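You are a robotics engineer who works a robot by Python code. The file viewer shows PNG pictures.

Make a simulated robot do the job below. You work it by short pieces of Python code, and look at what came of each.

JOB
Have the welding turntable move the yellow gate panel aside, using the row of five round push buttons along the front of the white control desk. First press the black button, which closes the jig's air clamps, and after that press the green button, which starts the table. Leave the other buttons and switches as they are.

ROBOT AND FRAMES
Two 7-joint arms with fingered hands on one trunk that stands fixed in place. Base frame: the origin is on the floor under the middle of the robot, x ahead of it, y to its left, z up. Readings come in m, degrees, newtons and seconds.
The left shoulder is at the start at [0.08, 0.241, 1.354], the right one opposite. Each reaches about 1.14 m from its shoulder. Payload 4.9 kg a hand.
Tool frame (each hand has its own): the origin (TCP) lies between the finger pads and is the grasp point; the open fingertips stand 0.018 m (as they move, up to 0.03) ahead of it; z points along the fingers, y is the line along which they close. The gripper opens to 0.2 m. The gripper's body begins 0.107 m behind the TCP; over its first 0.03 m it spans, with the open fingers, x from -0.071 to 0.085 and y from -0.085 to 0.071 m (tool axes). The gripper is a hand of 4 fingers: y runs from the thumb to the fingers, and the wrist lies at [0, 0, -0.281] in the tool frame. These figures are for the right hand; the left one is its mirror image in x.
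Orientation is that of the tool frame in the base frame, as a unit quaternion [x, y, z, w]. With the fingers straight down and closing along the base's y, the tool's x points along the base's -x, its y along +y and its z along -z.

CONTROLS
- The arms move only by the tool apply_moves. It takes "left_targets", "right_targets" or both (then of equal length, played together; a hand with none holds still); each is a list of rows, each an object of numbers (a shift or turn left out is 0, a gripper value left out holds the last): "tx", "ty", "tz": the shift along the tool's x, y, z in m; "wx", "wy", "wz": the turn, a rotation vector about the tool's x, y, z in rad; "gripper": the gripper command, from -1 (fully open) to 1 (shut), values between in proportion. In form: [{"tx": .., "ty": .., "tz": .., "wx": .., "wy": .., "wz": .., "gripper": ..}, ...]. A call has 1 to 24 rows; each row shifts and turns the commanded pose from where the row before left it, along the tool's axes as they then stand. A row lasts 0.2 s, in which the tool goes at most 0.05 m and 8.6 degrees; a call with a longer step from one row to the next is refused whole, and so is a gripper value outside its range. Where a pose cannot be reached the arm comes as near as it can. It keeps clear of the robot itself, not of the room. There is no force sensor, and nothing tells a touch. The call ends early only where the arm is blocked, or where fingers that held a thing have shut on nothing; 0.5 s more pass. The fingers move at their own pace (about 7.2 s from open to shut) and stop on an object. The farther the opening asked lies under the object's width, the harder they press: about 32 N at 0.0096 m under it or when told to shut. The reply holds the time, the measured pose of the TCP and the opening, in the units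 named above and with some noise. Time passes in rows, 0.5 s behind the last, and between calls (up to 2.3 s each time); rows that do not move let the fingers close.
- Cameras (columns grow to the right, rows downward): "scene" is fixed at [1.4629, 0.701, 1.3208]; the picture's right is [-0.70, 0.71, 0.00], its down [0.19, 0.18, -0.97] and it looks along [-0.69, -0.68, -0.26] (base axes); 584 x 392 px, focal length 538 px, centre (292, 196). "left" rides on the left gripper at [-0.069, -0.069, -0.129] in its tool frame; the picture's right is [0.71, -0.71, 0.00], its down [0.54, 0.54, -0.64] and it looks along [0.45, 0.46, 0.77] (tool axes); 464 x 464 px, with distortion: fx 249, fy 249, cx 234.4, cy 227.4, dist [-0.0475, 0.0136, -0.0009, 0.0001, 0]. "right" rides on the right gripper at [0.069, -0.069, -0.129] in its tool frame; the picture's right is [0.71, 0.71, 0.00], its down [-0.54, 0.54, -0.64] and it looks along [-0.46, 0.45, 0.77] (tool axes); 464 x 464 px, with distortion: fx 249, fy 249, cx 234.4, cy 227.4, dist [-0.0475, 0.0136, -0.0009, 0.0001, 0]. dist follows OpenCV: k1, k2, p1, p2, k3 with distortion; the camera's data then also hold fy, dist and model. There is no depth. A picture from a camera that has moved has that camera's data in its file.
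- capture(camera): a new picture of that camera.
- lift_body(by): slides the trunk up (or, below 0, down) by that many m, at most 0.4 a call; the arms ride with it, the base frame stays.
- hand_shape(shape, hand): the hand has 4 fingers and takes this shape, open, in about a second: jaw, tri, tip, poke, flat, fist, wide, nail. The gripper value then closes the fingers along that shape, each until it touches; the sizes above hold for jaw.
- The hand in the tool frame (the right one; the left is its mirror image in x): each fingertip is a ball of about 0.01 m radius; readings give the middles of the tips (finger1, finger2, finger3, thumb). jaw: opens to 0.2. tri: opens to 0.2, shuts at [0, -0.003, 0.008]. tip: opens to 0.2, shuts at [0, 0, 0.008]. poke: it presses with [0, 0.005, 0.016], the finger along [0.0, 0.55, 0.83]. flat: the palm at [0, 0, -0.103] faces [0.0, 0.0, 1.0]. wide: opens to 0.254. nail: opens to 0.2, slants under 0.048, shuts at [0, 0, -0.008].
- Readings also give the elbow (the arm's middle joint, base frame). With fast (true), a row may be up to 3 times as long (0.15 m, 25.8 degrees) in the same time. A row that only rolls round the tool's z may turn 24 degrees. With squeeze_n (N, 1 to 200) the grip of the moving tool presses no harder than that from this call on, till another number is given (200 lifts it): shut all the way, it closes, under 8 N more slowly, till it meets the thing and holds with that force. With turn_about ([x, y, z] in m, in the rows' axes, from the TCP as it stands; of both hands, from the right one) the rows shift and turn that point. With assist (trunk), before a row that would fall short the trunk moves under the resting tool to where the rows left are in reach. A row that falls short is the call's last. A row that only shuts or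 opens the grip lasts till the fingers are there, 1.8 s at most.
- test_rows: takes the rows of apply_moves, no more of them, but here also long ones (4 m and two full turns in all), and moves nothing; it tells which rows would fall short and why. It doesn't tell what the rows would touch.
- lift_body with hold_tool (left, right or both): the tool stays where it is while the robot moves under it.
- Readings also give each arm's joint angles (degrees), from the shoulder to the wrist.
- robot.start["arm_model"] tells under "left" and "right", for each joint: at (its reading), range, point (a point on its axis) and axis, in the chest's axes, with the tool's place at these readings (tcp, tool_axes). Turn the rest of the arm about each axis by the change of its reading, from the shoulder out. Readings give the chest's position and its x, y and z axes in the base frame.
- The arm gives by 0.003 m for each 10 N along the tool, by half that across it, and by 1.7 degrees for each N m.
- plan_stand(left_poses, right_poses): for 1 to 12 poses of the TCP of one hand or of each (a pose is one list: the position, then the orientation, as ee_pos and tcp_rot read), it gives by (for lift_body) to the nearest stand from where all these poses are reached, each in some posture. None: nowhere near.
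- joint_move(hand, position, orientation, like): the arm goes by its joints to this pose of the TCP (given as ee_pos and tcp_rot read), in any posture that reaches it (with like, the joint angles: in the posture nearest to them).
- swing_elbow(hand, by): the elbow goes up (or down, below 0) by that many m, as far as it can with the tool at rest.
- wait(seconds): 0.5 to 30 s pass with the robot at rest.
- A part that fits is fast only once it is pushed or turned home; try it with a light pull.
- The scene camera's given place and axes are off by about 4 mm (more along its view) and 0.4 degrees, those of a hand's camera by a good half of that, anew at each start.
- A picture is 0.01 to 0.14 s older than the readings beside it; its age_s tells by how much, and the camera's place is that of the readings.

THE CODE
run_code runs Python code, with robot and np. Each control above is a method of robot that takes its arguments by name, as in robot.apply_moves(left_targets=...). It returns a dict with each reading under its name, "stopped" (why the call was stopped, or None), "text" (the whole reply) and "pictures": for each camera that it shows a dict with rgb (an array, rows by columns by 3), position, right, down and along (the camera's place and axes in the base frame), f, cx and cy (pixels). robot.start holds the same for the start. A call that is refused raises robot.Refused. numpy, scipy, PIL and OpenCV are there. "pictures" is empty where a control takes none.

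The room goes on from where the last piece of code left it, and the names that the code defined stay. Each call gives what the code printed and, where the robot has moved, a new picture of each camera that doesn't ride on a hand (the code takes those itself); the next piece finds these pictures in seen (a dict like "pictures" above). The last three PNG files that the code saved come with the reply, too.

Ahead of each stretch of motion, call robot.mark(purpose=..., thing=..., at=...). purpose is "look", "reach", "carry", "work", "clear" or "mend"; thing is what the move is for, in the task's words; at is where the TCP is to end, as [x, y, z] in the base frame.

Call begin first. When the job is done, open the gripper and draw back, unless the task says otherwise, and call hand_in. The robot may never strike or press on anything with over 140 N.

Request:
begin()

```text
The code runs in /workdir/runs/start0.
time: 0.0
left_ee_pos: [0.426, 0.6133, 1.1922]
left_tcp_rot: [0.0, 1.0, 0.0, -0.001]
left_opening: 0.1999
left_shape: jaw
left_fingertips: [[-0.1111, 0.0004, 0.0084], [-0.0004, 0.1106, 0.008], [0.1093, -0.0004, 0.0083], [-0.0001, -0.1097, 0.0081]]
left_joint angles: [-9.5, 103.6, 82.9, 117.5, -105.1, -90.0, -18.9]
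left_elbow: [0.512, 0.2086, 1.4651]
right_ee_pos: [0.7583, -0.2953, 1.1719]
right_tcp_rot: [0.0, 1.0, 0.0, -0.001]
right_opening: 0.1998
right_shape: jaw
right_fingertips: [[0.1092, 0.0004, 0.0084], [0.0004, 0.1096, 0.0076], [-0.11, 0.0, 0.0076], [0.001, -0.1095, 0.0079]]
right_joint angles: [41.3, 78.9, -63.1, 87.1, 76.0, -115.5, -50.1]
right_elbow: [0.4359, -0.5035, 1.2864]
trunk travel left (down, up): [-0.372, 0.468]
chest position: [0.007, -0.0016, 1.3539]
chest axes: [[1.0, -0.0002, -0.0051], [0.0002, 1.0, 0.0002], [0.0051, -0.0002, 1.0]]
at 0 s; pictures: scene
```

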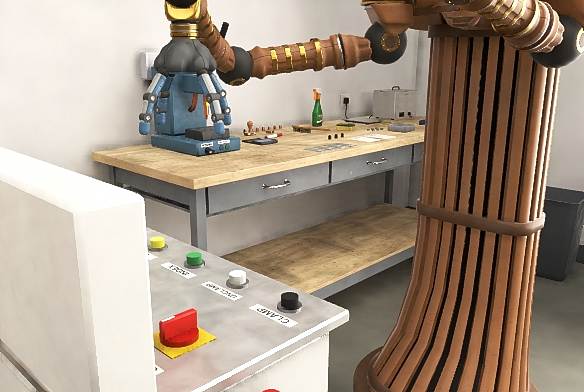

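```python
from PIL import Image
import json
print(robot.start.keys())
pics={}
for c in ['scene','left','right']:
    r=robot.capture(camera=c)
    p=r['pictures'][c]; pics[c]=p
    print(c,{k:v for k,v in p.items() if k!='rgb'})
    im=Image.fromarray(p['rgb']); im=im.resize((im.width*2,im.height*2),Image.LANCZOS); im.save(c+'0.png')
print(robot.start['arm_model'])
```

```text
dict_keys(['stopped', 'text', 'time', 'left_ee_pos', 'left_tcp_rot', 'left_opening', 'left_shape', 'left_fingertips', 'left_joint angles', 'left_elbow', 'right_ee_pos', 'right_tcp_rot', 'right_opening', 'right_shape', 'right_fingertips', 'right_joint angles', 'right_elbow', 'trunk travel left (down, up)', 'chest position', 'chest axes', 'pictures', 'arm_model'])
scene {'position': array([1.4629, 0.701 , 1.3208]), 'right': array([-0.7003,  0.7138,  0.    ]), 'down': array([ 0.1868,  0.1833, -0.9651]), 'along': array([-0.6889, -0.6759, -0.2617]), 'f': 538.5, 'cx': 292.0, 'cy': 196.0, 'age_s': 0.112}
left {'position': array([0.4957, 0.5433, 1.3223]), 'right': array([-0.7082, -0.706 , -0.0015]), 'down': array([-0.5413,  0.5415,  0.6432]), 'along': array([-0.4533,  0.4564, -0.7657]), 'f': 249.0, 'cx': 234.4, 'cy': 227.4, 'fy': 249.0, 'dist': array([-0.0475,  0.0136, -0.0009,  0.0001,  0.    ]), 'model': 'radial', 'age_s': 0.03}
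right {'position': array([ 0.6869, -0.3642,  1.3018]), 'right': array([-0.7063,  0.7079,  0.0009]), 'down': array([0.5435, 0.5414, 0.6416]), 'along': array([ 0.4536,  0.4537, -0.7671]), 'f': 249.0, 'cx': 234.4, 'cy': 227.4, 'fy': 249.0, 'dist': array([-0.0475,  0.0136, -0.0009,  0.0001,  0.    ]), 'model': 'radial', 'age_s': 0.047}
{'left': {'at': [-9.47, 103.61, 82.89, 117.5, -105.1, -89.97, -18.88], 'range': [[-107.0, 107.0], [-66.0, 124.0], [-147.0, 147.0], [2.0, 147.0], [-164.0, 164.0], [-115.0, 115.0], [-172.0, 172.0]], 'point': [[0.0725, 0.2412, 0.1108], [0.0731, 0.2412, 0.0005], [0.2016, 0.2198, 0.0327], [0.5068, 0.2104, 0.1129], [0.5018, 0.3484, 0.1235], [0.4111, 0.614, 0.1225], [0.4117, 0.614, 0.0525]], 'axis': [[-0.0051, 0.0002, 1.0], [-0.1645, -0.9864, -0.0006], [-0.9575, 0.1599, -0.2402], [-0.2556, -0.0836, 0.9632], [0.3234, -0.9463, 0.0037], [0.9462, 0.3234, 0.0087], [-0.0093, 0.0001, 1.0]], 'slides': [False, False, False, False, False, False, False], 'tcp': [0.4137, 0.614, -0.1582], 'tool_axes': [[-1.0, 0.0003, -0.0093], [0.0003, 1.0, -0.0001], [0.0093, -0.0001, -1.0]]}, 'right': {'at': [41.32, 78.86, -63.14, 87.09, 75.99, -115.48, -50.11], 'range': [[-107.0, 107.0], [-66.0, 124.0], [-147.0, 147.0], [2.0, 147.0], [-164.0, 164.0], [-115.0, 115.0], [-172.0, 172.0]], 'point': [[0.0725, -0.2406, 0.1109], [0.0731, -0.2407, 0.0006], [0.1721, -0.3276, -0.0248], [0.4301, -0.505, -0.0656], [0.5502, -0.4567, -0.0167], [0.7436, -0.2942, 0.1057], [0.7443, -0.2942, 0.0357]], 'axis': [[0.0051, -0.0002, -1.0], [-0.6603, -0.751, -0.0032], [0.7378, -0.6479, -0.1893], [-0.1733, -0.4529, 0.8746], [0.689, 0.5788, 0.4363], [0.6409, -0.7676, 0.0063], [0.0092, -0.0005, -1.0]], 'slides': [False, False, False, False, False, False, False], 'tcp': [0.7462, -0.2943, -0.175], 'tool_axes':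 [[-1.0, 0.0005, -0.0092], [0.0005, 1.0, -0.0005], [0.0092, -0.0005, -1.0]]}}
at 0 s; pictures: scene0.png, left0.png, right0.png
```

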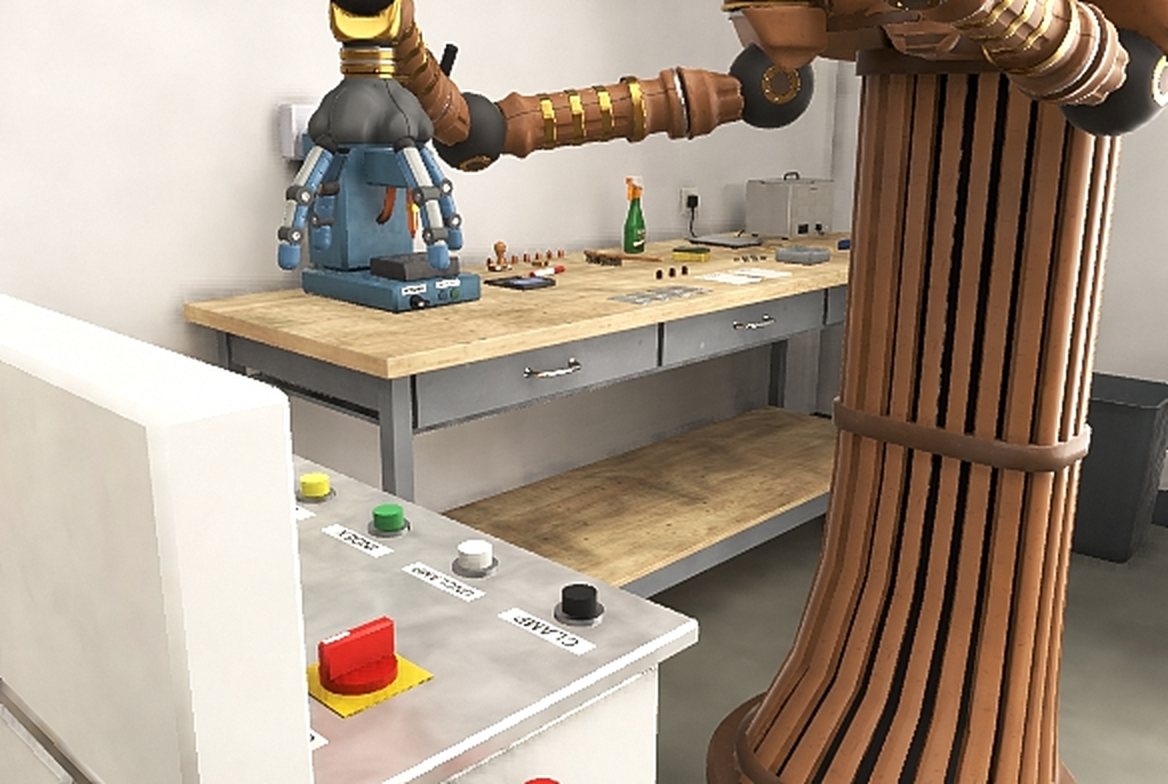

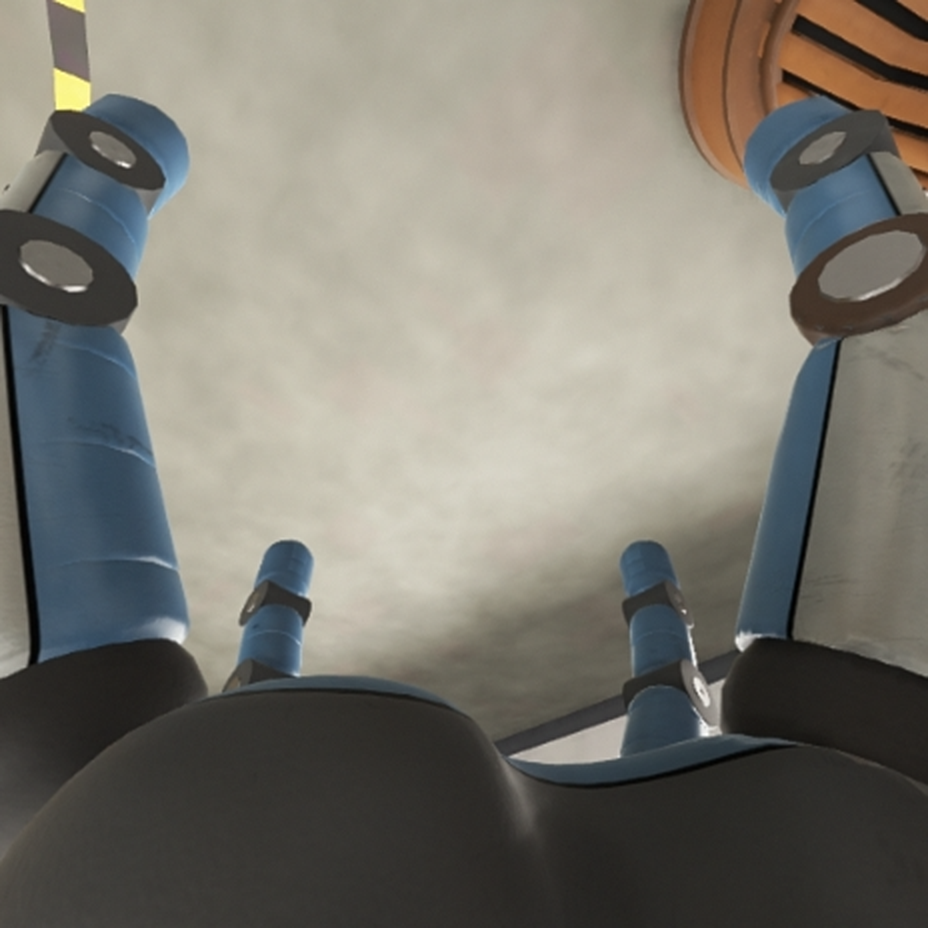

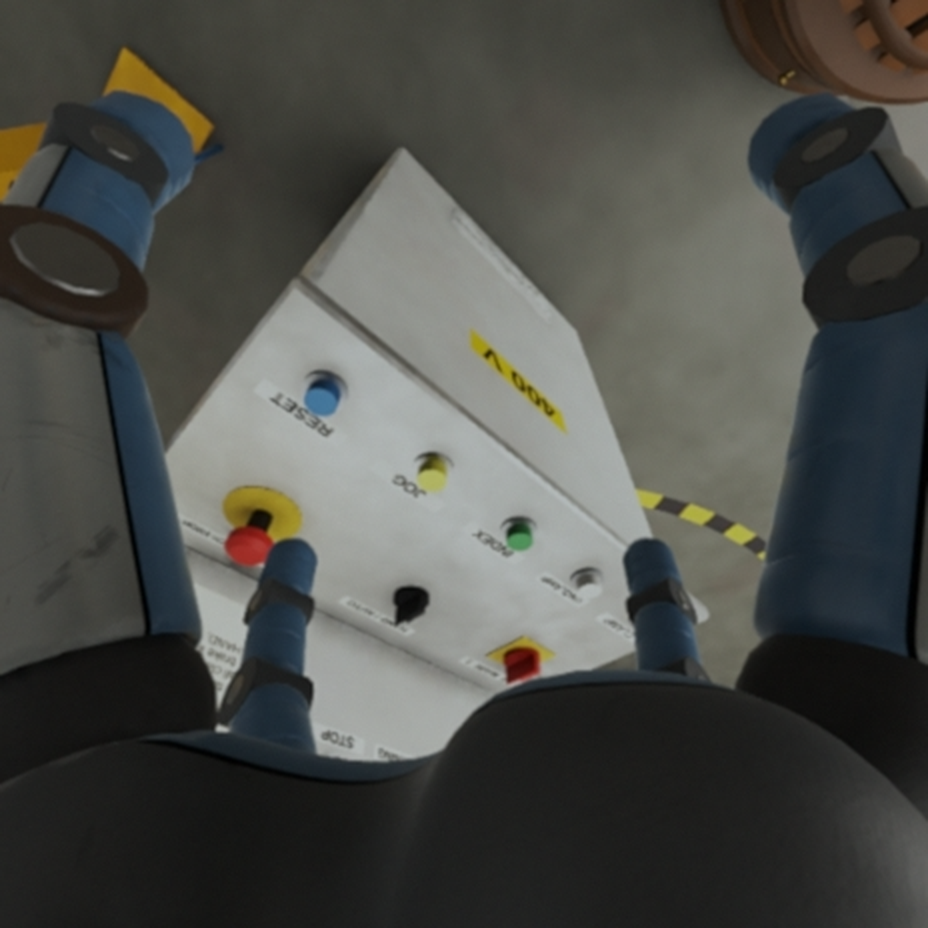

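```python
import cv2
def crop(p,x0,y0,x1,y1,s,name):
    im=Image.fromarray(p['rgb'][y0:y1,x0:x1]); im=im.resize((im.width*s,im.height*s),Image.BICUBIC); im.save(name)
crop(pics['scene'],130,220,360,392,5,'a.png')
crop(pics['right'],70,120,370,390,4,'b.png')
def ray(p,u,v):
    if 'dist' in p:
        K=np.array([[p['f'],0,p['cx']],[0,p['fy'],p['cy']],[0,0,1]])
        x,y=cv2.undistortPoints(np.array([[[u,v]]],float),K,np.array(p['dist']))[0,0]
    else:
        x=(u-p['cx'])/p['f']; y=(v-p['cy'])/p['f']
    d=x*p['right']+y*p['down']+p['along']
    return np.array(p['position']),d/np.linalg.norm(d)
def tri(*rays):
    A=np.zeros((3,3));b=np.zeros(3)
    for o,d in rays:
        M=np.eye(3)-np.outer(d,d);A+=M;b+=M@o
    X=np.linalg.solve(A,b)
    return X,[round(float(np.linalg.norm(np.cross(X-o,d))),4) for o,d in rays]
def proj(p,X):
    d=np.array(X)-p['position']; x=d@p['right']/(d@p['along']); y=d@p['down']/(d@p['along'])
    if 'dist' in p:
        k1,k2,p1,p2,k3=p['dist']; r2=x*x+y*y; k=1+k1*r2+k2*r2*r2
        x,y=x*k+2*p1*x*y+p2*(r2+2*x*x), y*k+p1*(r2+2*y*y)+2*p2*x*y
    return np.array([x*p['f']+p['cx'],y*p['f']+p['cy']])
S=pics['scene'];R=pics['right']
for n,a,b in [('yellow',(157,239.5),(216,238)),('green',(194,255.5),(259.5,270)),('white',(237,273.5),(294.5,293.5)),('corner',(349,311),(353.5,306))]:
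    print(n,tri(ray(S,*a),ray(R,*b)))
```

```text
yellow (array([ 0.93581973, -0.17345099,  0.96371574]), [0.0075, 0.0075])
green (array([ 0.93613123, -0.05174678,  0.9656279 ]), [0.007, 0.007])
white (array([0.93275874, 0.06398866, 0.96640092]), [0.0074, 0.0074])
corner (array([0.87147425, 0.2480234 , 0.94370177]), [0.0057, 0.0057])
at 0 s; pictures: a.png, b.png
```

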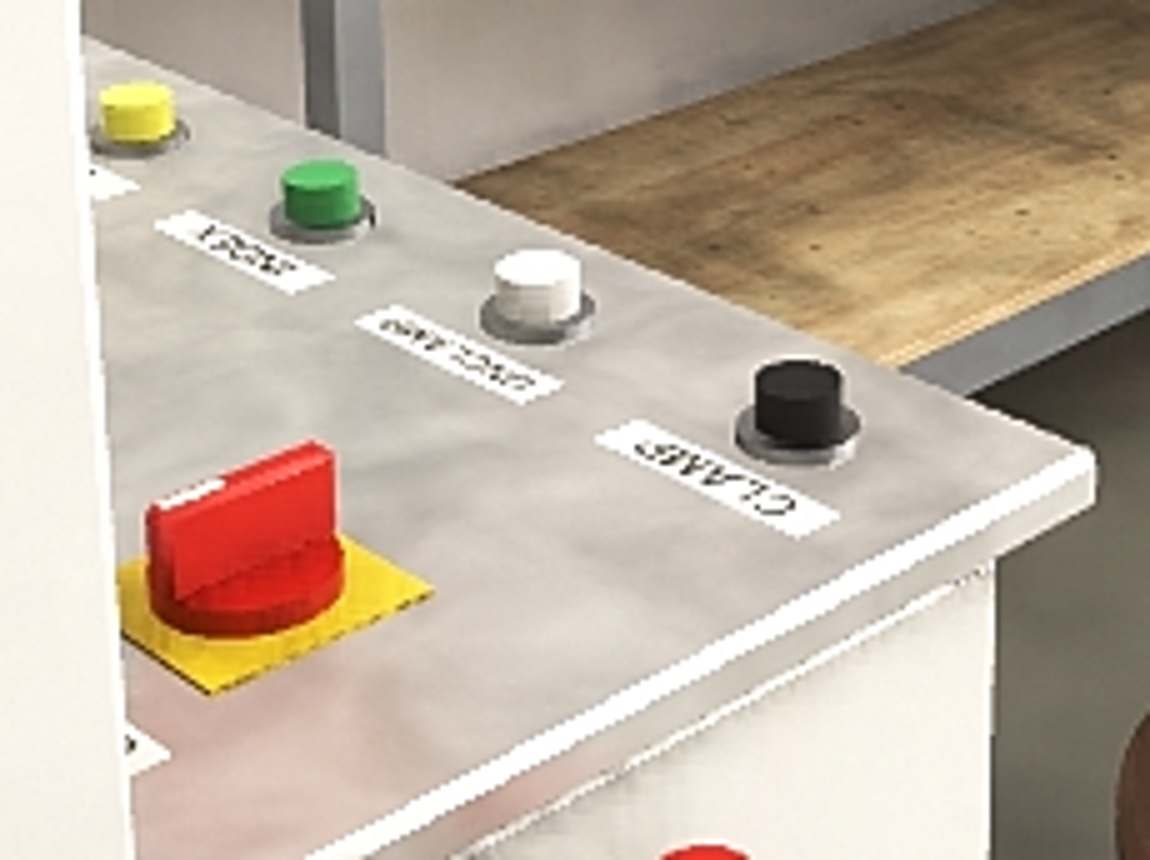

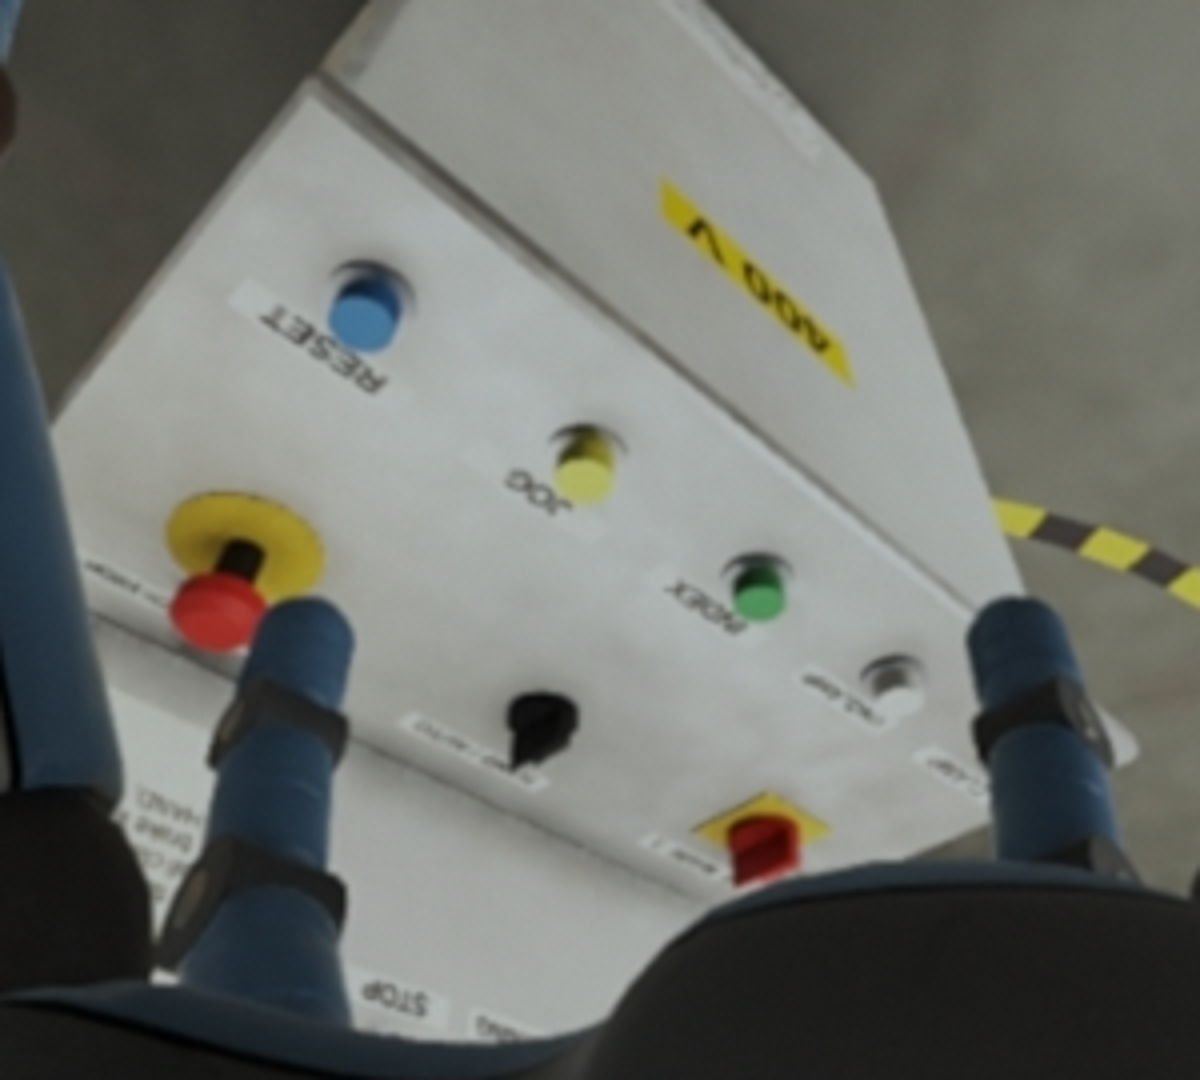

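```python
def onz(p,u,v,z):
    o,d=ray(p,u,v); return o+d*(z-o[2])/d[2]
def onx(p,u,v,x):
    o,d=ray(p,u,v); return o+d*(x-o[0])/d[0]
def ony(p,u,v,y):
    o,d=ray(p,u,v); return o+d*(y-o[1])/d[1]
np.set_printoptions(precision=4,suppress=True)
for n,a,b in [('yellow',(157.4,239.0),(216,240.5)),('green',(194.2,255.0),(259.75,271)),('white',(237.4,273.4),(294.3,295))]:
    print(n,tri(ray(S,*a),ray(R,*b)), tri(ray(S,*a),ray(R,b[0]-.5,b[1]-.5)))
print('black',onz(S,289.8,295.8,0.968))
L=pics['left']
for q in [(320,248),(350,258),(380,272)]: print('tape R',onz(R,*q,0))
for q in [(33,5),(36,50)]: print('tape L',onz(L,*q,0))
for q in [(62,24),(107,64),(10,65)]: print('yellow thing',onz(R,*q,0))
for q in [(95,274),(245,344)]: print('back panel foot',onz(R,*q,0.948))
for q in [(144,198),(75,214)]: print('back panel top',ony(S,*q,0.25))
print('estop',onz(R,124,273,0.99),'sel',onz(R,205,299,0.96),'main',onz(R,261,327,0.95),onz(S,182,341,0.95))
```

```text
yellow (array([ 0.9378, -0.1703,  0.9662]), [0.0066, 0.0066]) (array([ 0.9375, -0.1714,  0.9659]), [0.0063, 0.0063])
green (array([ 0.9367, -0.0504,  0.9671]), [0.007, 0.007]) (array([ 0.9364, -0.0516,  0.9667]), [0.0065, 0.0065])
white (array([0.935 , 0.0668, 0.968 ]), [0.0068, 0.0068]) (array([0.9347, 0.0656, 0.9674]), [0.0063, 0.0063])
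black [0.9412 0.1846 0.968 ]
tape R [1.1516 0.9929 0.    ]
tape R [1.0467 1.2529 0.    ]
tape R [0.9532 1.5868 0.    ]
tape L [1.1229 1.0758 0.    ]
tape L [1.0636 1.2267 0.    ]
yellow thing [ 1.1845 -0.8741  0.    ]
yellow thing [ 1.1849 -0.6712  0.    ]
yellow thing [ 1.4965 -0.988   0.    ]
back panel foot [ 1.2126 -0.2797  0.948 ]
back panel foot [1.2068 0.2015 0.948 ]
back panel top [1.2063 0.25   1.1835]
back panel top [1.2743 0.25   1.1823]
estop [ 1.1056 -0.2504  0.99  ] sel [ 1.095 -0.055  0.96 ] main [1.1002 0.1541 0.95  ] [1.1106 0.1519 0.95  ]
at 0 s; pictures: none, as the robot has not moved
```

```python
robot.mark(purpose="reach",thing="black button",at=[0.93,0.18,1.02])
r=robot.hand_shape(shape='poke',hand='right')
print(r['text'])
def cap(c='right',name='r.png',rot=True,s=2):
    r=robot.capture(camera=c); p=r['pictures'][c]
    im=Image.fromarray(p['rgb']); im=im.resize((im.width*s,im.height*s),Image.LANCZOS)
    if rot: im=im.rotate(180)
    im.save(name); return r,p
r,R1=cap(rot=False)
```

```text
time: 1.6
left_ee_pos: [0.4258, 0.6131, 1.1917]
left_tcp_rot: [0.0, 1.0, 0.0, -0.001]
left_opening: 0.1999
left_shape: jaw
left_fingertips: [[-0.1111, 0.0004, 0.0084], [-0.0004, 0.1106, 0.008], [0.1093, -0.0004, 0.0083], [-0.0001, -0.1097, 0.0081]]
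left_joint angles: [-9.5, 103.6, 82.9, 117.5, -105.1, -89.9, -18.9]
left_elbow: [0.512, 0.2086, 1.4651]
right_ee_pos: [0.7583, -0.2954, 1.172]
right_tcp_rot: [0.0, 1.0, 0.0, -0.001]
right_opening: 0.0
right_shape: poke
right_fingertips: [[0.0332, -0.0006, -0.0382], [0.0, 0.0326, -0.0352], [-0.0329, -0.0002, -0.0364], [-0.0005, 0.0036, 0.0061]]
right_joint angles: [41.3, 78.9, -63.1, 87.0, 76.0, -115.5, -50.2]
right_elbow: [0.4381, -0.5033, 1.2874]
trunk travel left (down, up): [-0.372, 0.468]
chest position: [0.0071, -0.0016, 1.3539]
chest axes: [[1.0, 0.0, -0.0051], [0.0, 1.0, 0.0002], [0.0051, -0.0002, 1.0]]
at 2 s; pictures: scene, r.png
```

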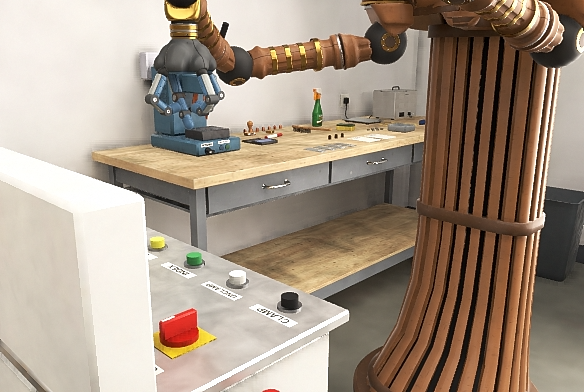

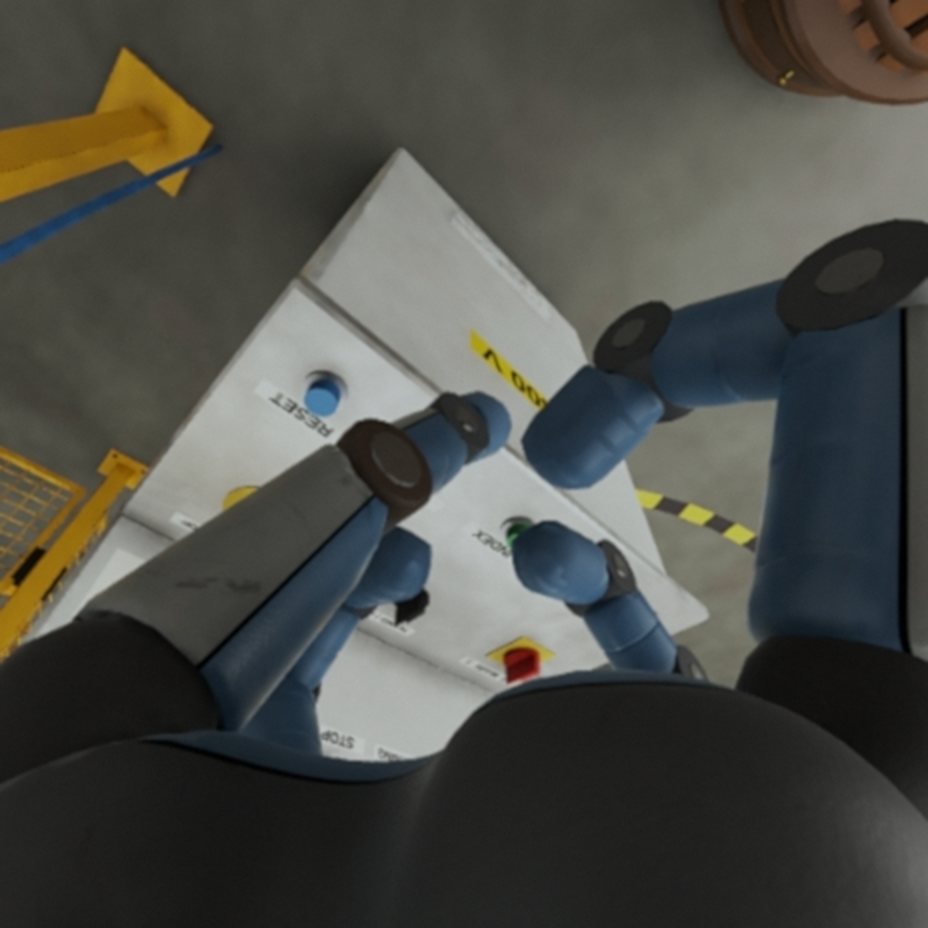

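```python
from scipy.spatial.transform import Rotation as Rot, Slerp
from PIL import ImageDraw
R0=Rot.from_quat([0,1,0,0])
def ori(tilt,bear,yaw):
    b=np.radians(bear); ax=np.array([np.sin(b),-np.cos(b),0])
    return Rot.from_rotvec(ax*np.radians(tilt))*Rot.from_euler('z',yaw,degrees=True)*R0
def campose(P,Q):
    M=Q.as_matrix(); p=dict(R1); M0=Rot.from_quat([0,1,0,-0.001]).as_matrix()
    p['position']=np.array(P)+M@np.array([0.069,-0.069,-0.129])
    for k in ['right','down','along']: p[k]=M@M0.T@R1[k]
    return p
def sim(P,Q):
    p=campose(P,Q); im=Image.fromarray(R1['rgb']).copy(); d=ImageDraw.Draw(im)
    def poly(pts,c):
        pts=np.array(pts,float); out=[]
        for a,b in zip(pts,np.roll(pts,-1,0)):
            for t in np.linspace(0,1,30):
                X=a+(b-a)*t
                v=X-p['position']
                if v@p['along']/np.linalg.norm(v)>0.55:
                    u=proj(p,X); d.ellipse([u[0]-1,u[1]-1,u[0]+1,u[1]+1],fill=c)
    poly([(1.207,-.36,.95),(1.207,.25,.95),(1.207,.25,1.18),(1.207,-.36,1.18)],'red')
    poly([(2.4+.8*np.cos(a),1.7+.8*np.sin(a),0.9) for a in np.linspace(0,6.28,12)],'yellow')
    for X,c in [((.94,.185,.968),'magenta'),((.937,-.05,.968),'lime')]:
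        u=proj(p,X); d.ellipse([u[0]-5,u[1]-5,u[0]+5,u[1]+5],fill=c)
    return im
c=[((.82,-.15,1.15),ori(30,10,0)),((.82,-.15,1.15),ori(35,10,-15)),((.80,-.22,1.17),ori(30,20,0)),((.9,.1,1.1),ori(30,10,0)),((.935,.18,1.02),ori(30,10,0)),((.935,.18,1.02),ori(30,10,30))]
W=Image.new('RGB',(464*3,464*2))
for i,(P,Q) in enumerate(c): W.paste(sim(P,Q),(464*(i%3),464*(i//3)))
W.save('sim.png')
crop(seen['scene'],130,20,250,150,6,'a.png')
def rows_to(P0,Q0,P1,Q1,n):
    sl=Slerp([0,1],Rot.concatenate([Q0,Q1])); rows=[];Pp,Qp=np.array(P0,float),Q0
    for t in np.linspace(0,1,n+1)[1:]:
        P=np.array(P0)+(np.array(P1)-P0)*t;Q=sl(t)
        d=Qp.inv().apply(P-Pp);w=(Qp.inv()*Q).as_rotvec()
        rows.append(dict(zip(['tx','ty','tz','wx','wy','wz'],map(float,[*d,*w]))));Pp,Qp=P,Q
    return rows
P0=np.array(r['right_ee_pos']);Q0=Rot.from_quat(r['right_tcp_rot'])
for o in [(30,10,0),(30,10,30),(25,15,30),(30,0,0),(30,15,45)]:
    Q=ori(*o); print(o,Q.apply([0,.55,.83]))
    print(robot.test_rows(right_targets=rows_to(P0,Q0,(.935,.18,.975),Q,12))['text'])
```

```text
Traceback (most recent call last):
  File "code5", line 40, in <module>
    P0=np.array(r['right_ee_pos']);Q0=Rot.from_quat(r['right_tcp_rot'])
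                ~^^^^^^^^^^^^^^^^
KeyError: 'right_ee_pos'
at 2 s; pictures: sim.png, a.png
```

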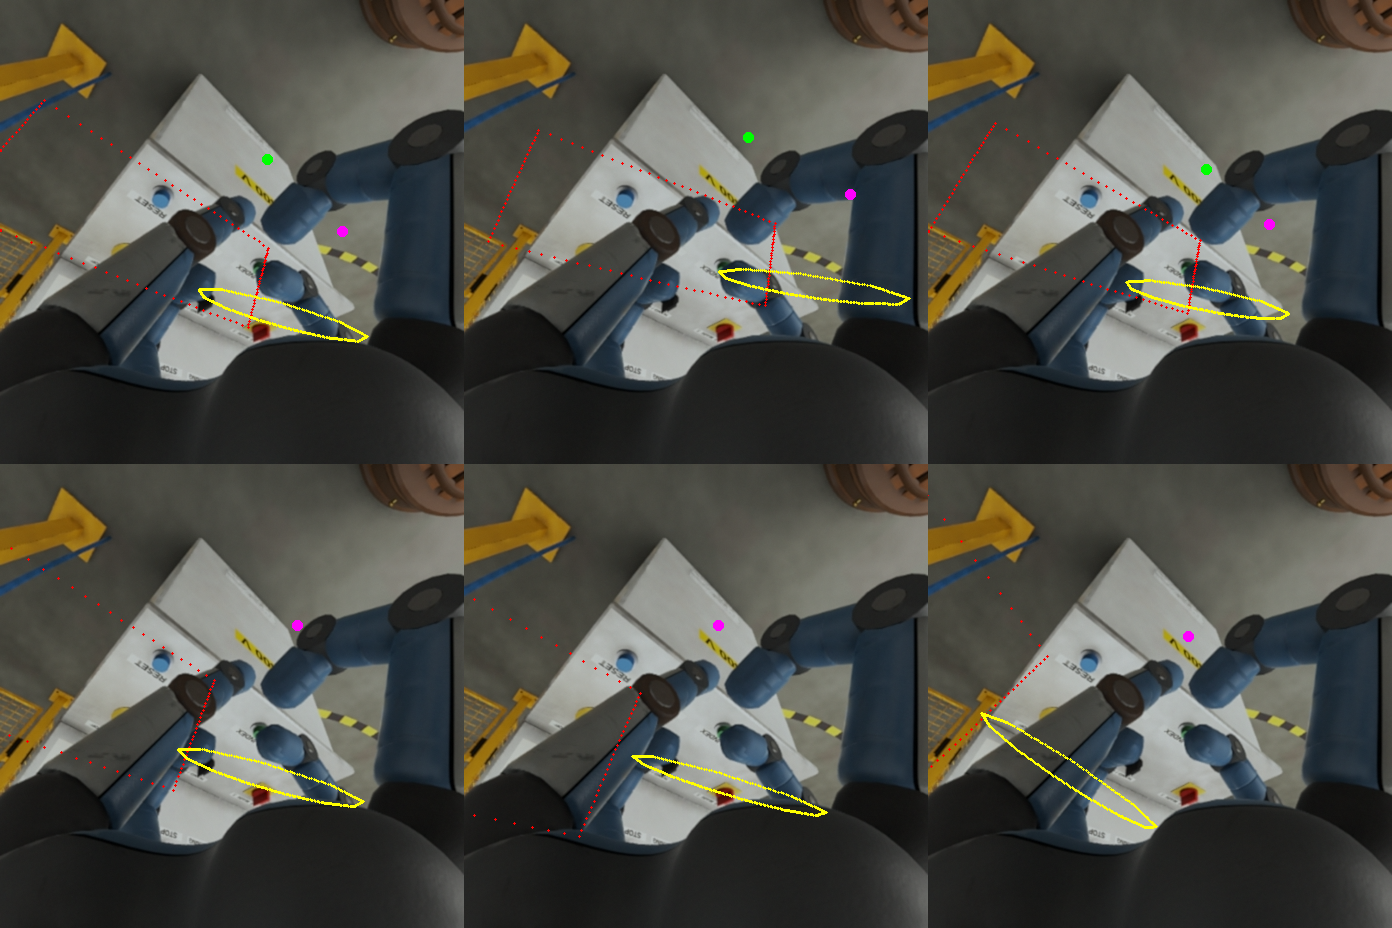

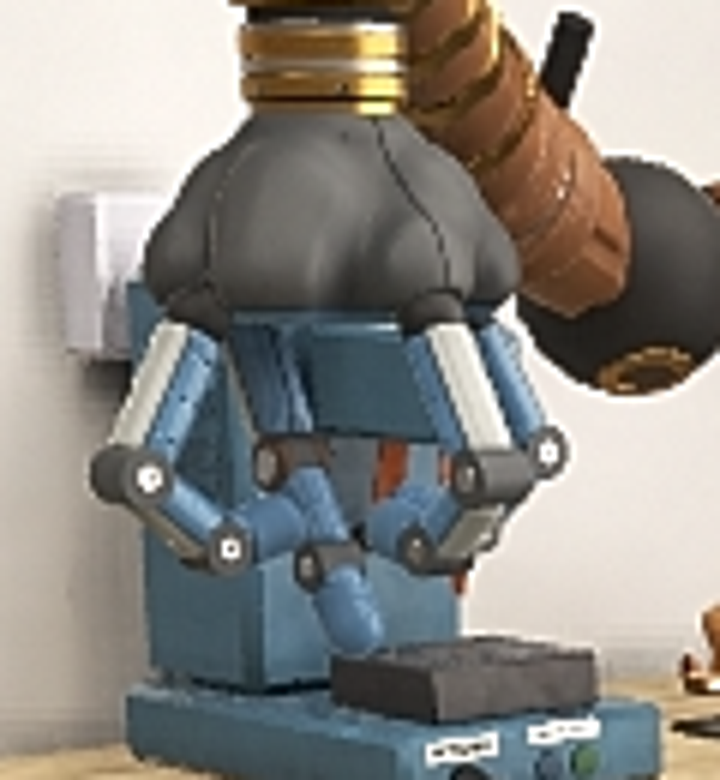

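```python
P0=np.array([0.7583,-0.2954,1.172]);Q0=Rot.from_quat([0,1,0,-0.001])
for o in [(30,10,0),(30,10,30),(25,15,30),(25,15,0),(25,25,0),(20,20,20),(25,0,30),(30,15,45)]:
    Q=ori(*o); 
    kn=np.array([[.058,0,-.026],[.09,0,-.052],[0,.058,-.026],[0,.09,-.052],[0,-.02,-.02]])
    print(o,'finger',Q.apply([0,.55,.83]),'knuckle h',Q.apply(kn-[0,.0036,.006])[:,2])
    print(robot.test_rows(right_targets=rows_to(P0,Q0,(.935,.18,.975),Q,12))['text'])
```

```text
(30, 10, 0) finger [ 0.3961  0.6198 -0.671 ] knuckle h [-0.0012  0.0056  0.0324  0.0577  0.0205]
every row is in reach
right fingertips at the last pose, as now bent (base frame): [[0.886, 0.178, 0.992], [0.915, 0.21, 1.009], [0.944, 0.177, 1.023], [0.937, 0.185, 0.97]]
(30, 10, 30) finger [ 0.1585  0.5528 -0.8129] knuckle h [0.0011 0.0086 0.0184 0.0355 0.0266]
every row is in reach
right fingertips at the last pose, as now bent (base frame): [[0.891, 0.162, 0.993], [0.901, 0.206, 1.001], [0.94, 0.193, 1.023], [0.935, 0.185, 0.97]]
(25, 15, 30) finger [ 0.0767  0.5706 -0.8124] knuckle h [0.0057 0.0162 0.0231 0.0431 0.0261]
every row is in reach
right fingertips at the last pose, as now bent (base frame): [[0.893, 0.161, 0.996], [0.904, 0.206, 1.004], [0.945, 0.192, 1.022], [0.935, 0.185, 0.969]]
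(25, 15, 0) finger [ 0.3259  0.6373 -0.6921] knuckle h [0.0049 0.0154 0.035  0.062  0.021 ]
every row is in reach
right fingertips at the last pose, as now bent (base frame): [[0.889, 0.177, 0.996], [0.919, 0.209, 1.012], [0.949, 0.176, 1.022], [0.937, 0.185, 0.97]]
(25, 25, 0) finger [ 0.2982  0.689  -0.654 ] knuckle h [0.0061 0.0175 0.0387 0.068  0.0193]
every row is in reach
right fingertips at the last pose, as now bent (base frame): [[0.889, 0.175, 0.997], [0.919, 0.207, 1.014], [0.95, 0.173, 1.022], [0.936, 0.186, 0.971]]
(20, 20, 20) finger [ 0.0786  0.6139 -0.7799] knuckle h [0.0102 0.0237 0.0301 0.0545 0.0244]
every row is in reach
right fingertips at the last pose, as now bent (base frame): [[0.893, 0.166, 1.0], [0.911, 0.208, 1.009], [0.951, 0.187, 1.022], [0.935, 0.185, 0.97]]
(25, 0, 30) finger [ 0.1015  0.4763 -0.8685] knuckle h [0.0085 0.0204 0.0175 0.0343 0.0286]
every row is in reach
right fingertips at the last pose, as now bent (base frame): [[0.892, 0.164, 0.997], [0.904, 0.209, 1.001], [0.944, 0.197, 1.021], [0.935, 0.184, 0.969]]
(30, 15, 45) finger [ 0.0475  0.5059 -0.8563] knuckle h [0.0035 0.0122 0.0141 0.0286 0.0284]
every row is in reach
right fingertips at the last pose, as now bent (base frame): [[0.896, 0.153, 0.994], [0.896, 0.2, 0.998], [0.936, 0.198, 1.022], [0.935, 0.184, 0.969]]
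at 2 s; pictures: scene
```

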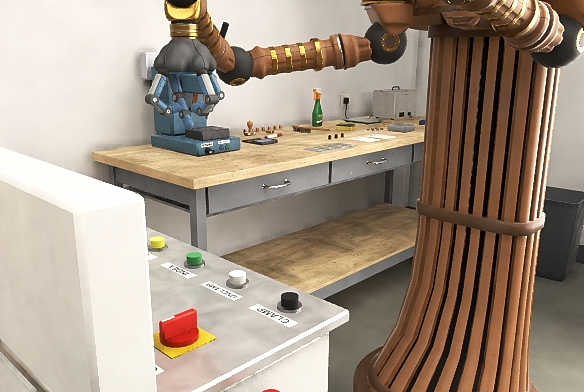

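```python
cur={'P':P0.copy(),'Q':Q0}
def go(*legs):
    rows=[];P,Q=cur['P'],cur['Q']
    for P1,Q1,n in legs:
        Q1=Q if Q1 is None else Q1
        rows+=rows_to(P,Q,np.array(P1,float),Q1,n);P,Q=np.array(P1,float),Q1
    r=robot.apply_moves(right_targets=rows)
    cur['P'],cur['Q']=P,Q; cur['r']=r
    print('stopped',r['stopped'],'t',r['time'],'cmd',P,'got',r['right_ee_pos'],'rot err',np.degrees((Q.inv()*Rot.from_quat(r['right_tcp_rot'])).as_rotvec()))
    print(r['right_fingertips'],r['right_joint angles'],r['right_elbow'],r['chest position'],list(r['pictures']))
    return r
robot.mark(purpose="reach",thing="black button",at=[0.935,0.18,1.02])
r=go(((.82,-.14,1.14),ori(27,10,0),5))
_,R2=cap()
```

```text
stopped None t 3.1 cmd [ 0.82 -0.14  1.14] got [0.8178, -0.1395, 1.1407] rot err [0.4234 0.2235 0.0271]
[[0.0353, 0.0002, -0.0394], [-0.0001, 0.034, -0.0388], [-0.0354, -0.0005, -0.0394], [-0.0005, 0.0006, 0.0076]] [38.2, 78.8, -74.5, 100.8, 61.1, -89.1, -33.2] [0.4511, -0.4827, 1.2798] [0.0082, 0.0013, 1.3537] []
at 3 s; pictures: scene, r.png
```

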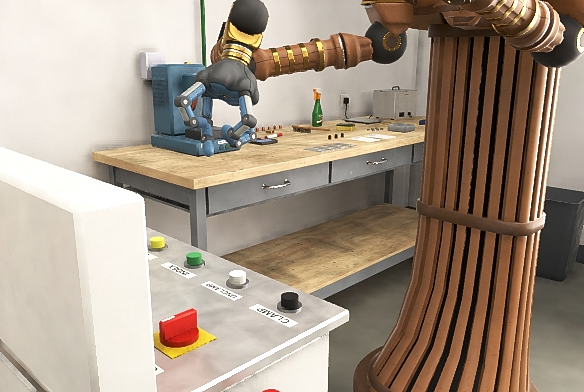

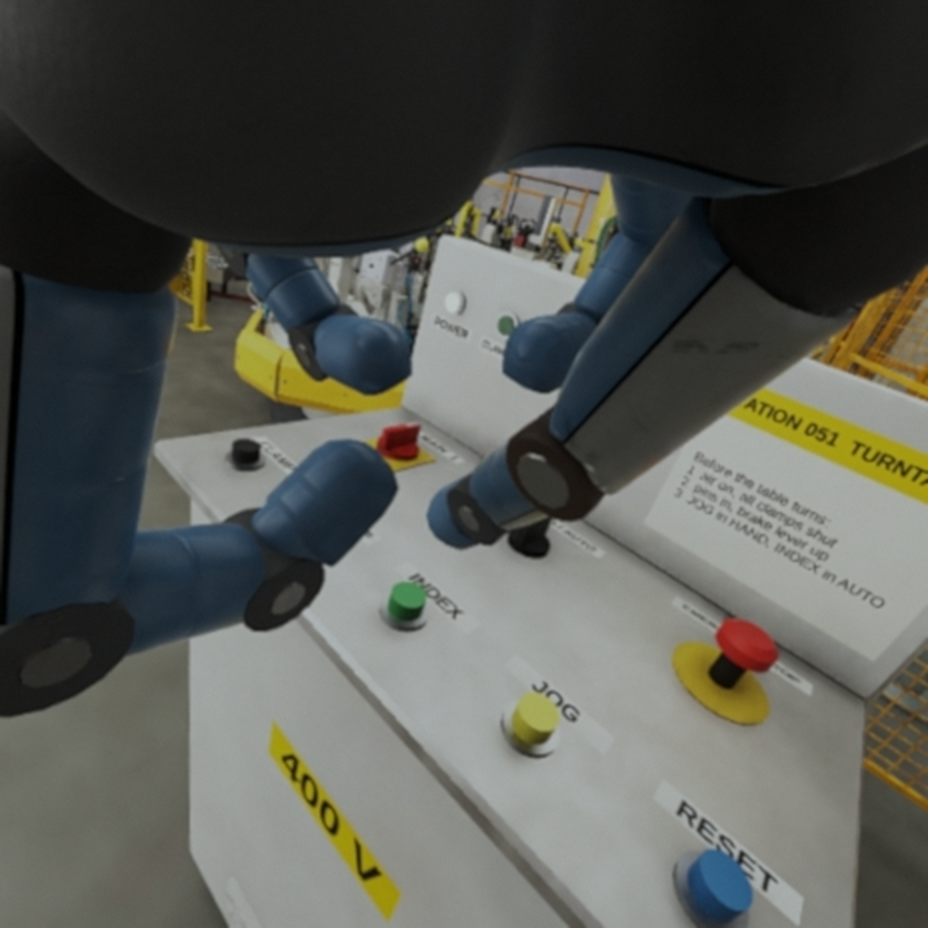

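```python
def cropr(p,x0,y0,x1,y1,s,name):
    im=Image.fromarray(p['rgb'][::-1,::-1][y0:y1,x0:x1]); im=im.resize((im.width*s,im.height*s),Image.BICUBIC); im.save(name)
cropr(R2,80,80,320,260,5,'a.png')
cropr(R2,170,240,410,464,5,'b.png')
print({k:v for k,v in R2.items() if k!='rgb'})
```

```text
{'position': array([ 0.6984, -0.2185,  1.2216]), 'right': array([-0.6455,  0.7177, -0.2611]), 'down': array([0.1919, 0.4834, 0.8541]), 'along': array([ 0.7392,  0.5012, -0.4498]), 'f': 249.0, 'cx': 234.4, 'cy': 227.4, 'fy': 249.0, 'dist': array([-0.0475,  0.0136, -0.0009,  0.0001,  0.    ]), 'model': 'radial', 'age_s': 0.027}
at 3 s; pictures: a.png, b.png
```

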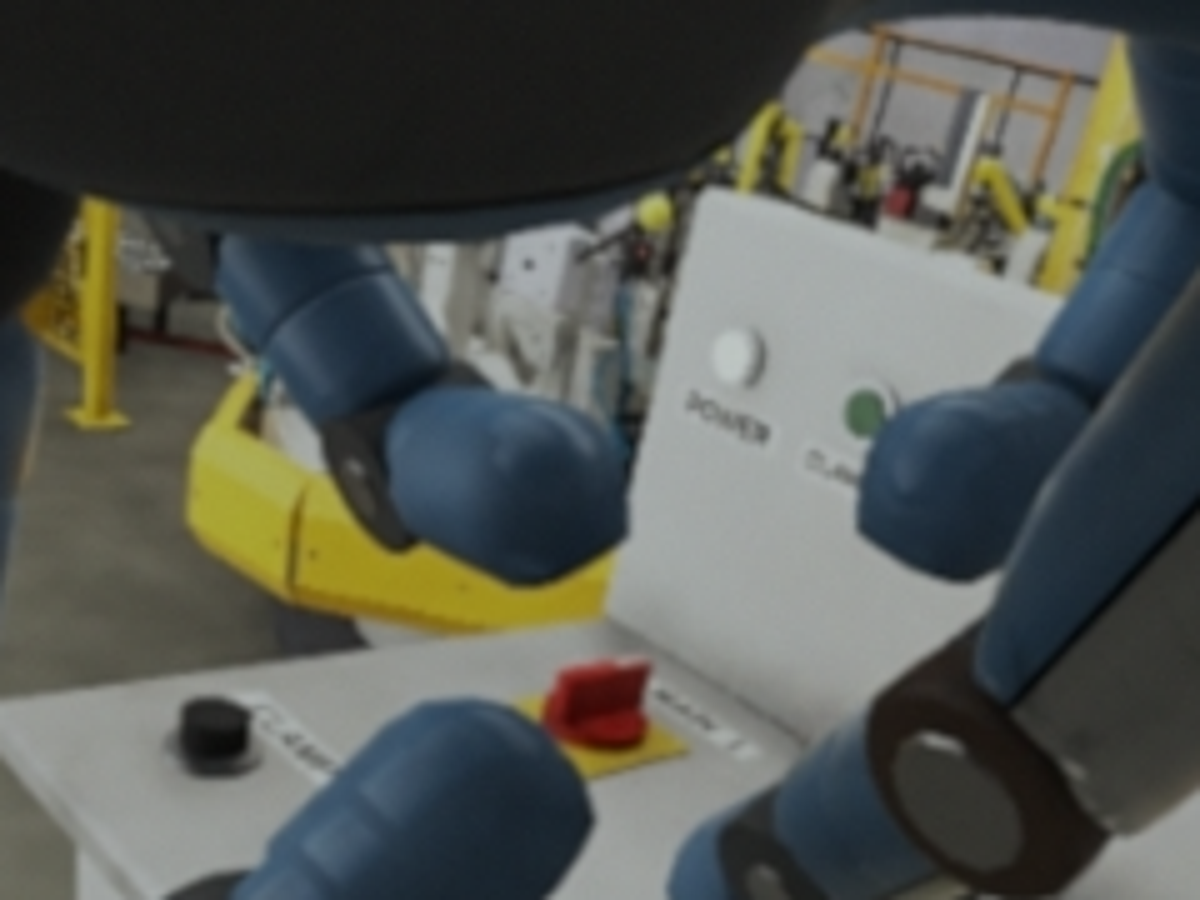

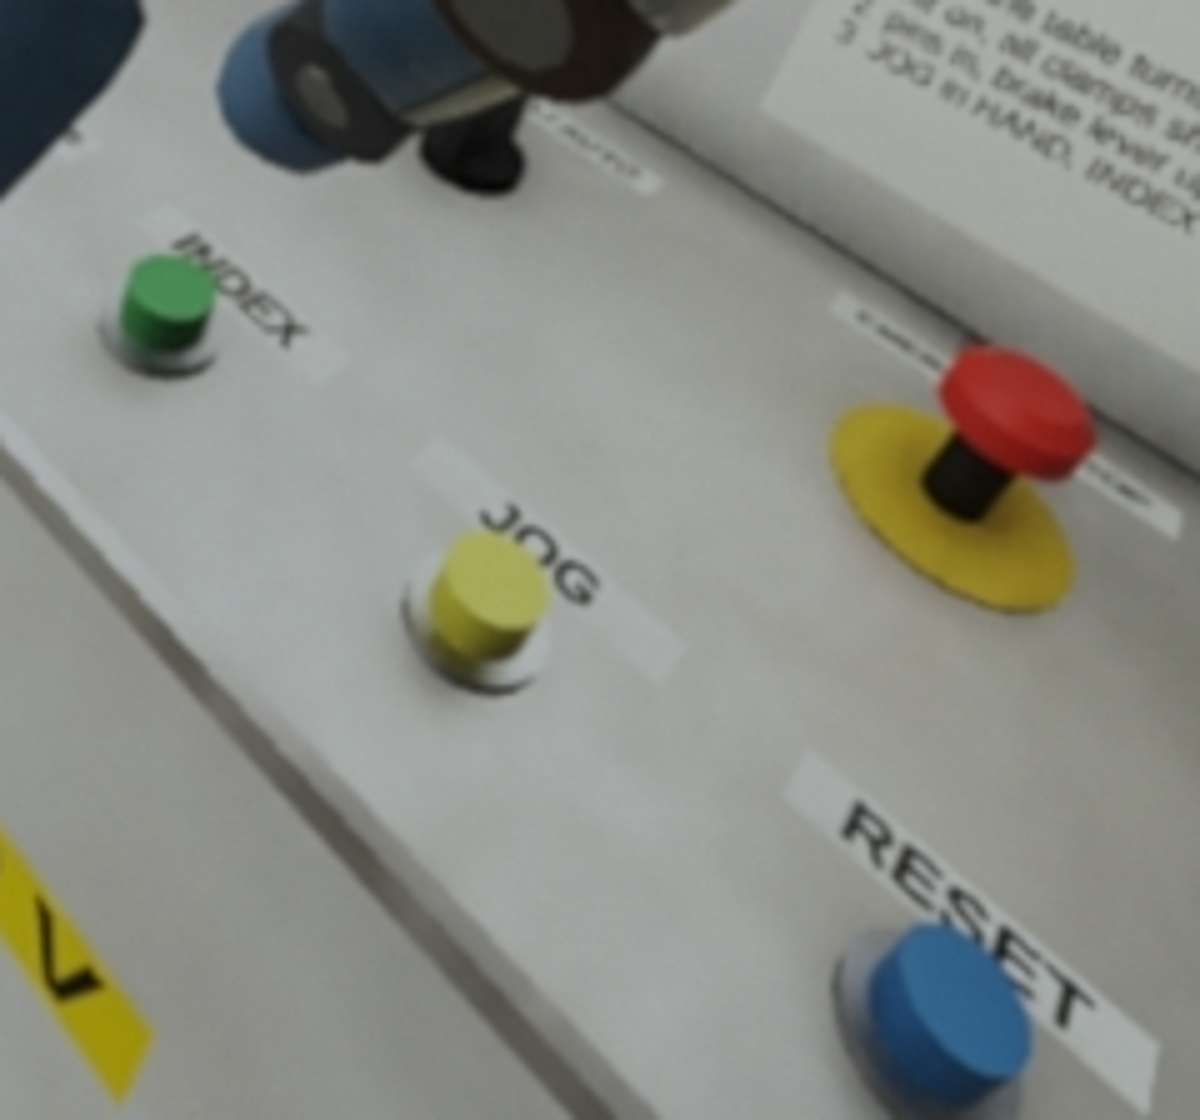

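```python
def un(x0,y0,s,u,v): return (464-(x0+u/s),464-(y0+v/s))
obs={'black':[(S,(289.8,295.8)),(R2,un(80,80,5,216,715))],
'green':[(S,(194.2,255.0)),(R,(259.75,271)),(R2,un(170,240,5,170,286))],
'yellow':[(S,(157.4,239.0)),(R,(216,240.5)),(R2,un(170,240,5,497,579))],
'white':[(S,(237.4,273.4)),(R,(294.3,295))],
'blue':[(R,(160.75,201.25)),(R2,un(170,240,5,965,1000))]}
for n,o in obs.items():
    print(n,tri(*[ray(p,*q) for p,q in o]))
    h=[ray(p,*q) for p,q in o if p is not S]
    if len(h)>1: print('   hand only',tri(*h))
print('black on z',onz(R2,*un(80,80,5,216,715),.967),onz(R2,*un(80,80,5,216,715),.962))
lampC=onx(R2,*un(80,80,5,864,413),1.195);lampP=onx(R2,*un(80,80,5,730,358),1.195);print(lampC,lampP)
crop(seen['scene'],160,60,280,170,7,'a.png')
tipw=lambda r:np.array(r['right_ee_pos'])+Rot.from_quat(r['right_tcp_rot']).apply(r['right_fingertips'][3])
print('tip',tipw(r),(proj(S,tipw(r))-[160,60])*7)
def sim2(P,Q):
    p=campose(P,Q); im=Image.fromarray(R2['rgb']).copy(); d=ImageDraw.Draw(im)
    for X,c in [((.94,.185,.968),'magenta'),(lampC,'lime'),(lampP,'white'),(lampC+(lampC-lampP),'orange'),(lampC+2*(lampC-lampP),'red')]:
        u=proj(p,X); d.ellipse([u[0]-6,u[1]-6,u[0]+6,u[1]+6],fill=c)
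    return im.rotate(180)
c=[((.935,.18,1.01),ori(25,10,y)) for y in (0,15,30)]+[((.935,-.05,1.01),ori(25,10,y)) for y in (0,15,30)]
W=Image.new('RGB',(464*3,464*2))
for i,(P,Q) in enumerate(c): W.paste(sim2(P,Q),(464*(i%3),464*(i//3)))
W.save('sim.png')
```

```text
black (array([0.9339, 0.1864, 0.9683]), [0.0067, 0.0067])
green (array([ 0.9355, -0.0492,  0.9663]), [0.0087, 0.0053, 0.0036])
   hand only (array([ 0.9269, -0.0515,  0.9719]), [0.0004, 0.0004])
yellow (array([ 0.9364, -0.1709,  0.9652]), [0.0075, 0.0058, 0.0026])
   hand only (array([ 0.9248, -0.1727,  0.9747]), [0.0004, 0.0004])
white (array([0.935 , 0.0668, 0.968 ]), [0.0068, 0.0068])
blue (array([ 0.9234, -0.2915,  0.9753]), [0.0004, 0.0004])
   hand only (array([ 0.9234, -0.2915,  0.9753]), [0.0004, 0.0004])
black on z [0.9315 0.1953 0.967 ] [0.9361 0.2034 0.962 ]
[1.195  0.1167 1.123 ] [1.195  0.2044 1.1216]
tip [ 0.8216 -0.1384  1.1342] [389.3835 618.7222]
at 3 s; pictures: a.png, sim.png
```

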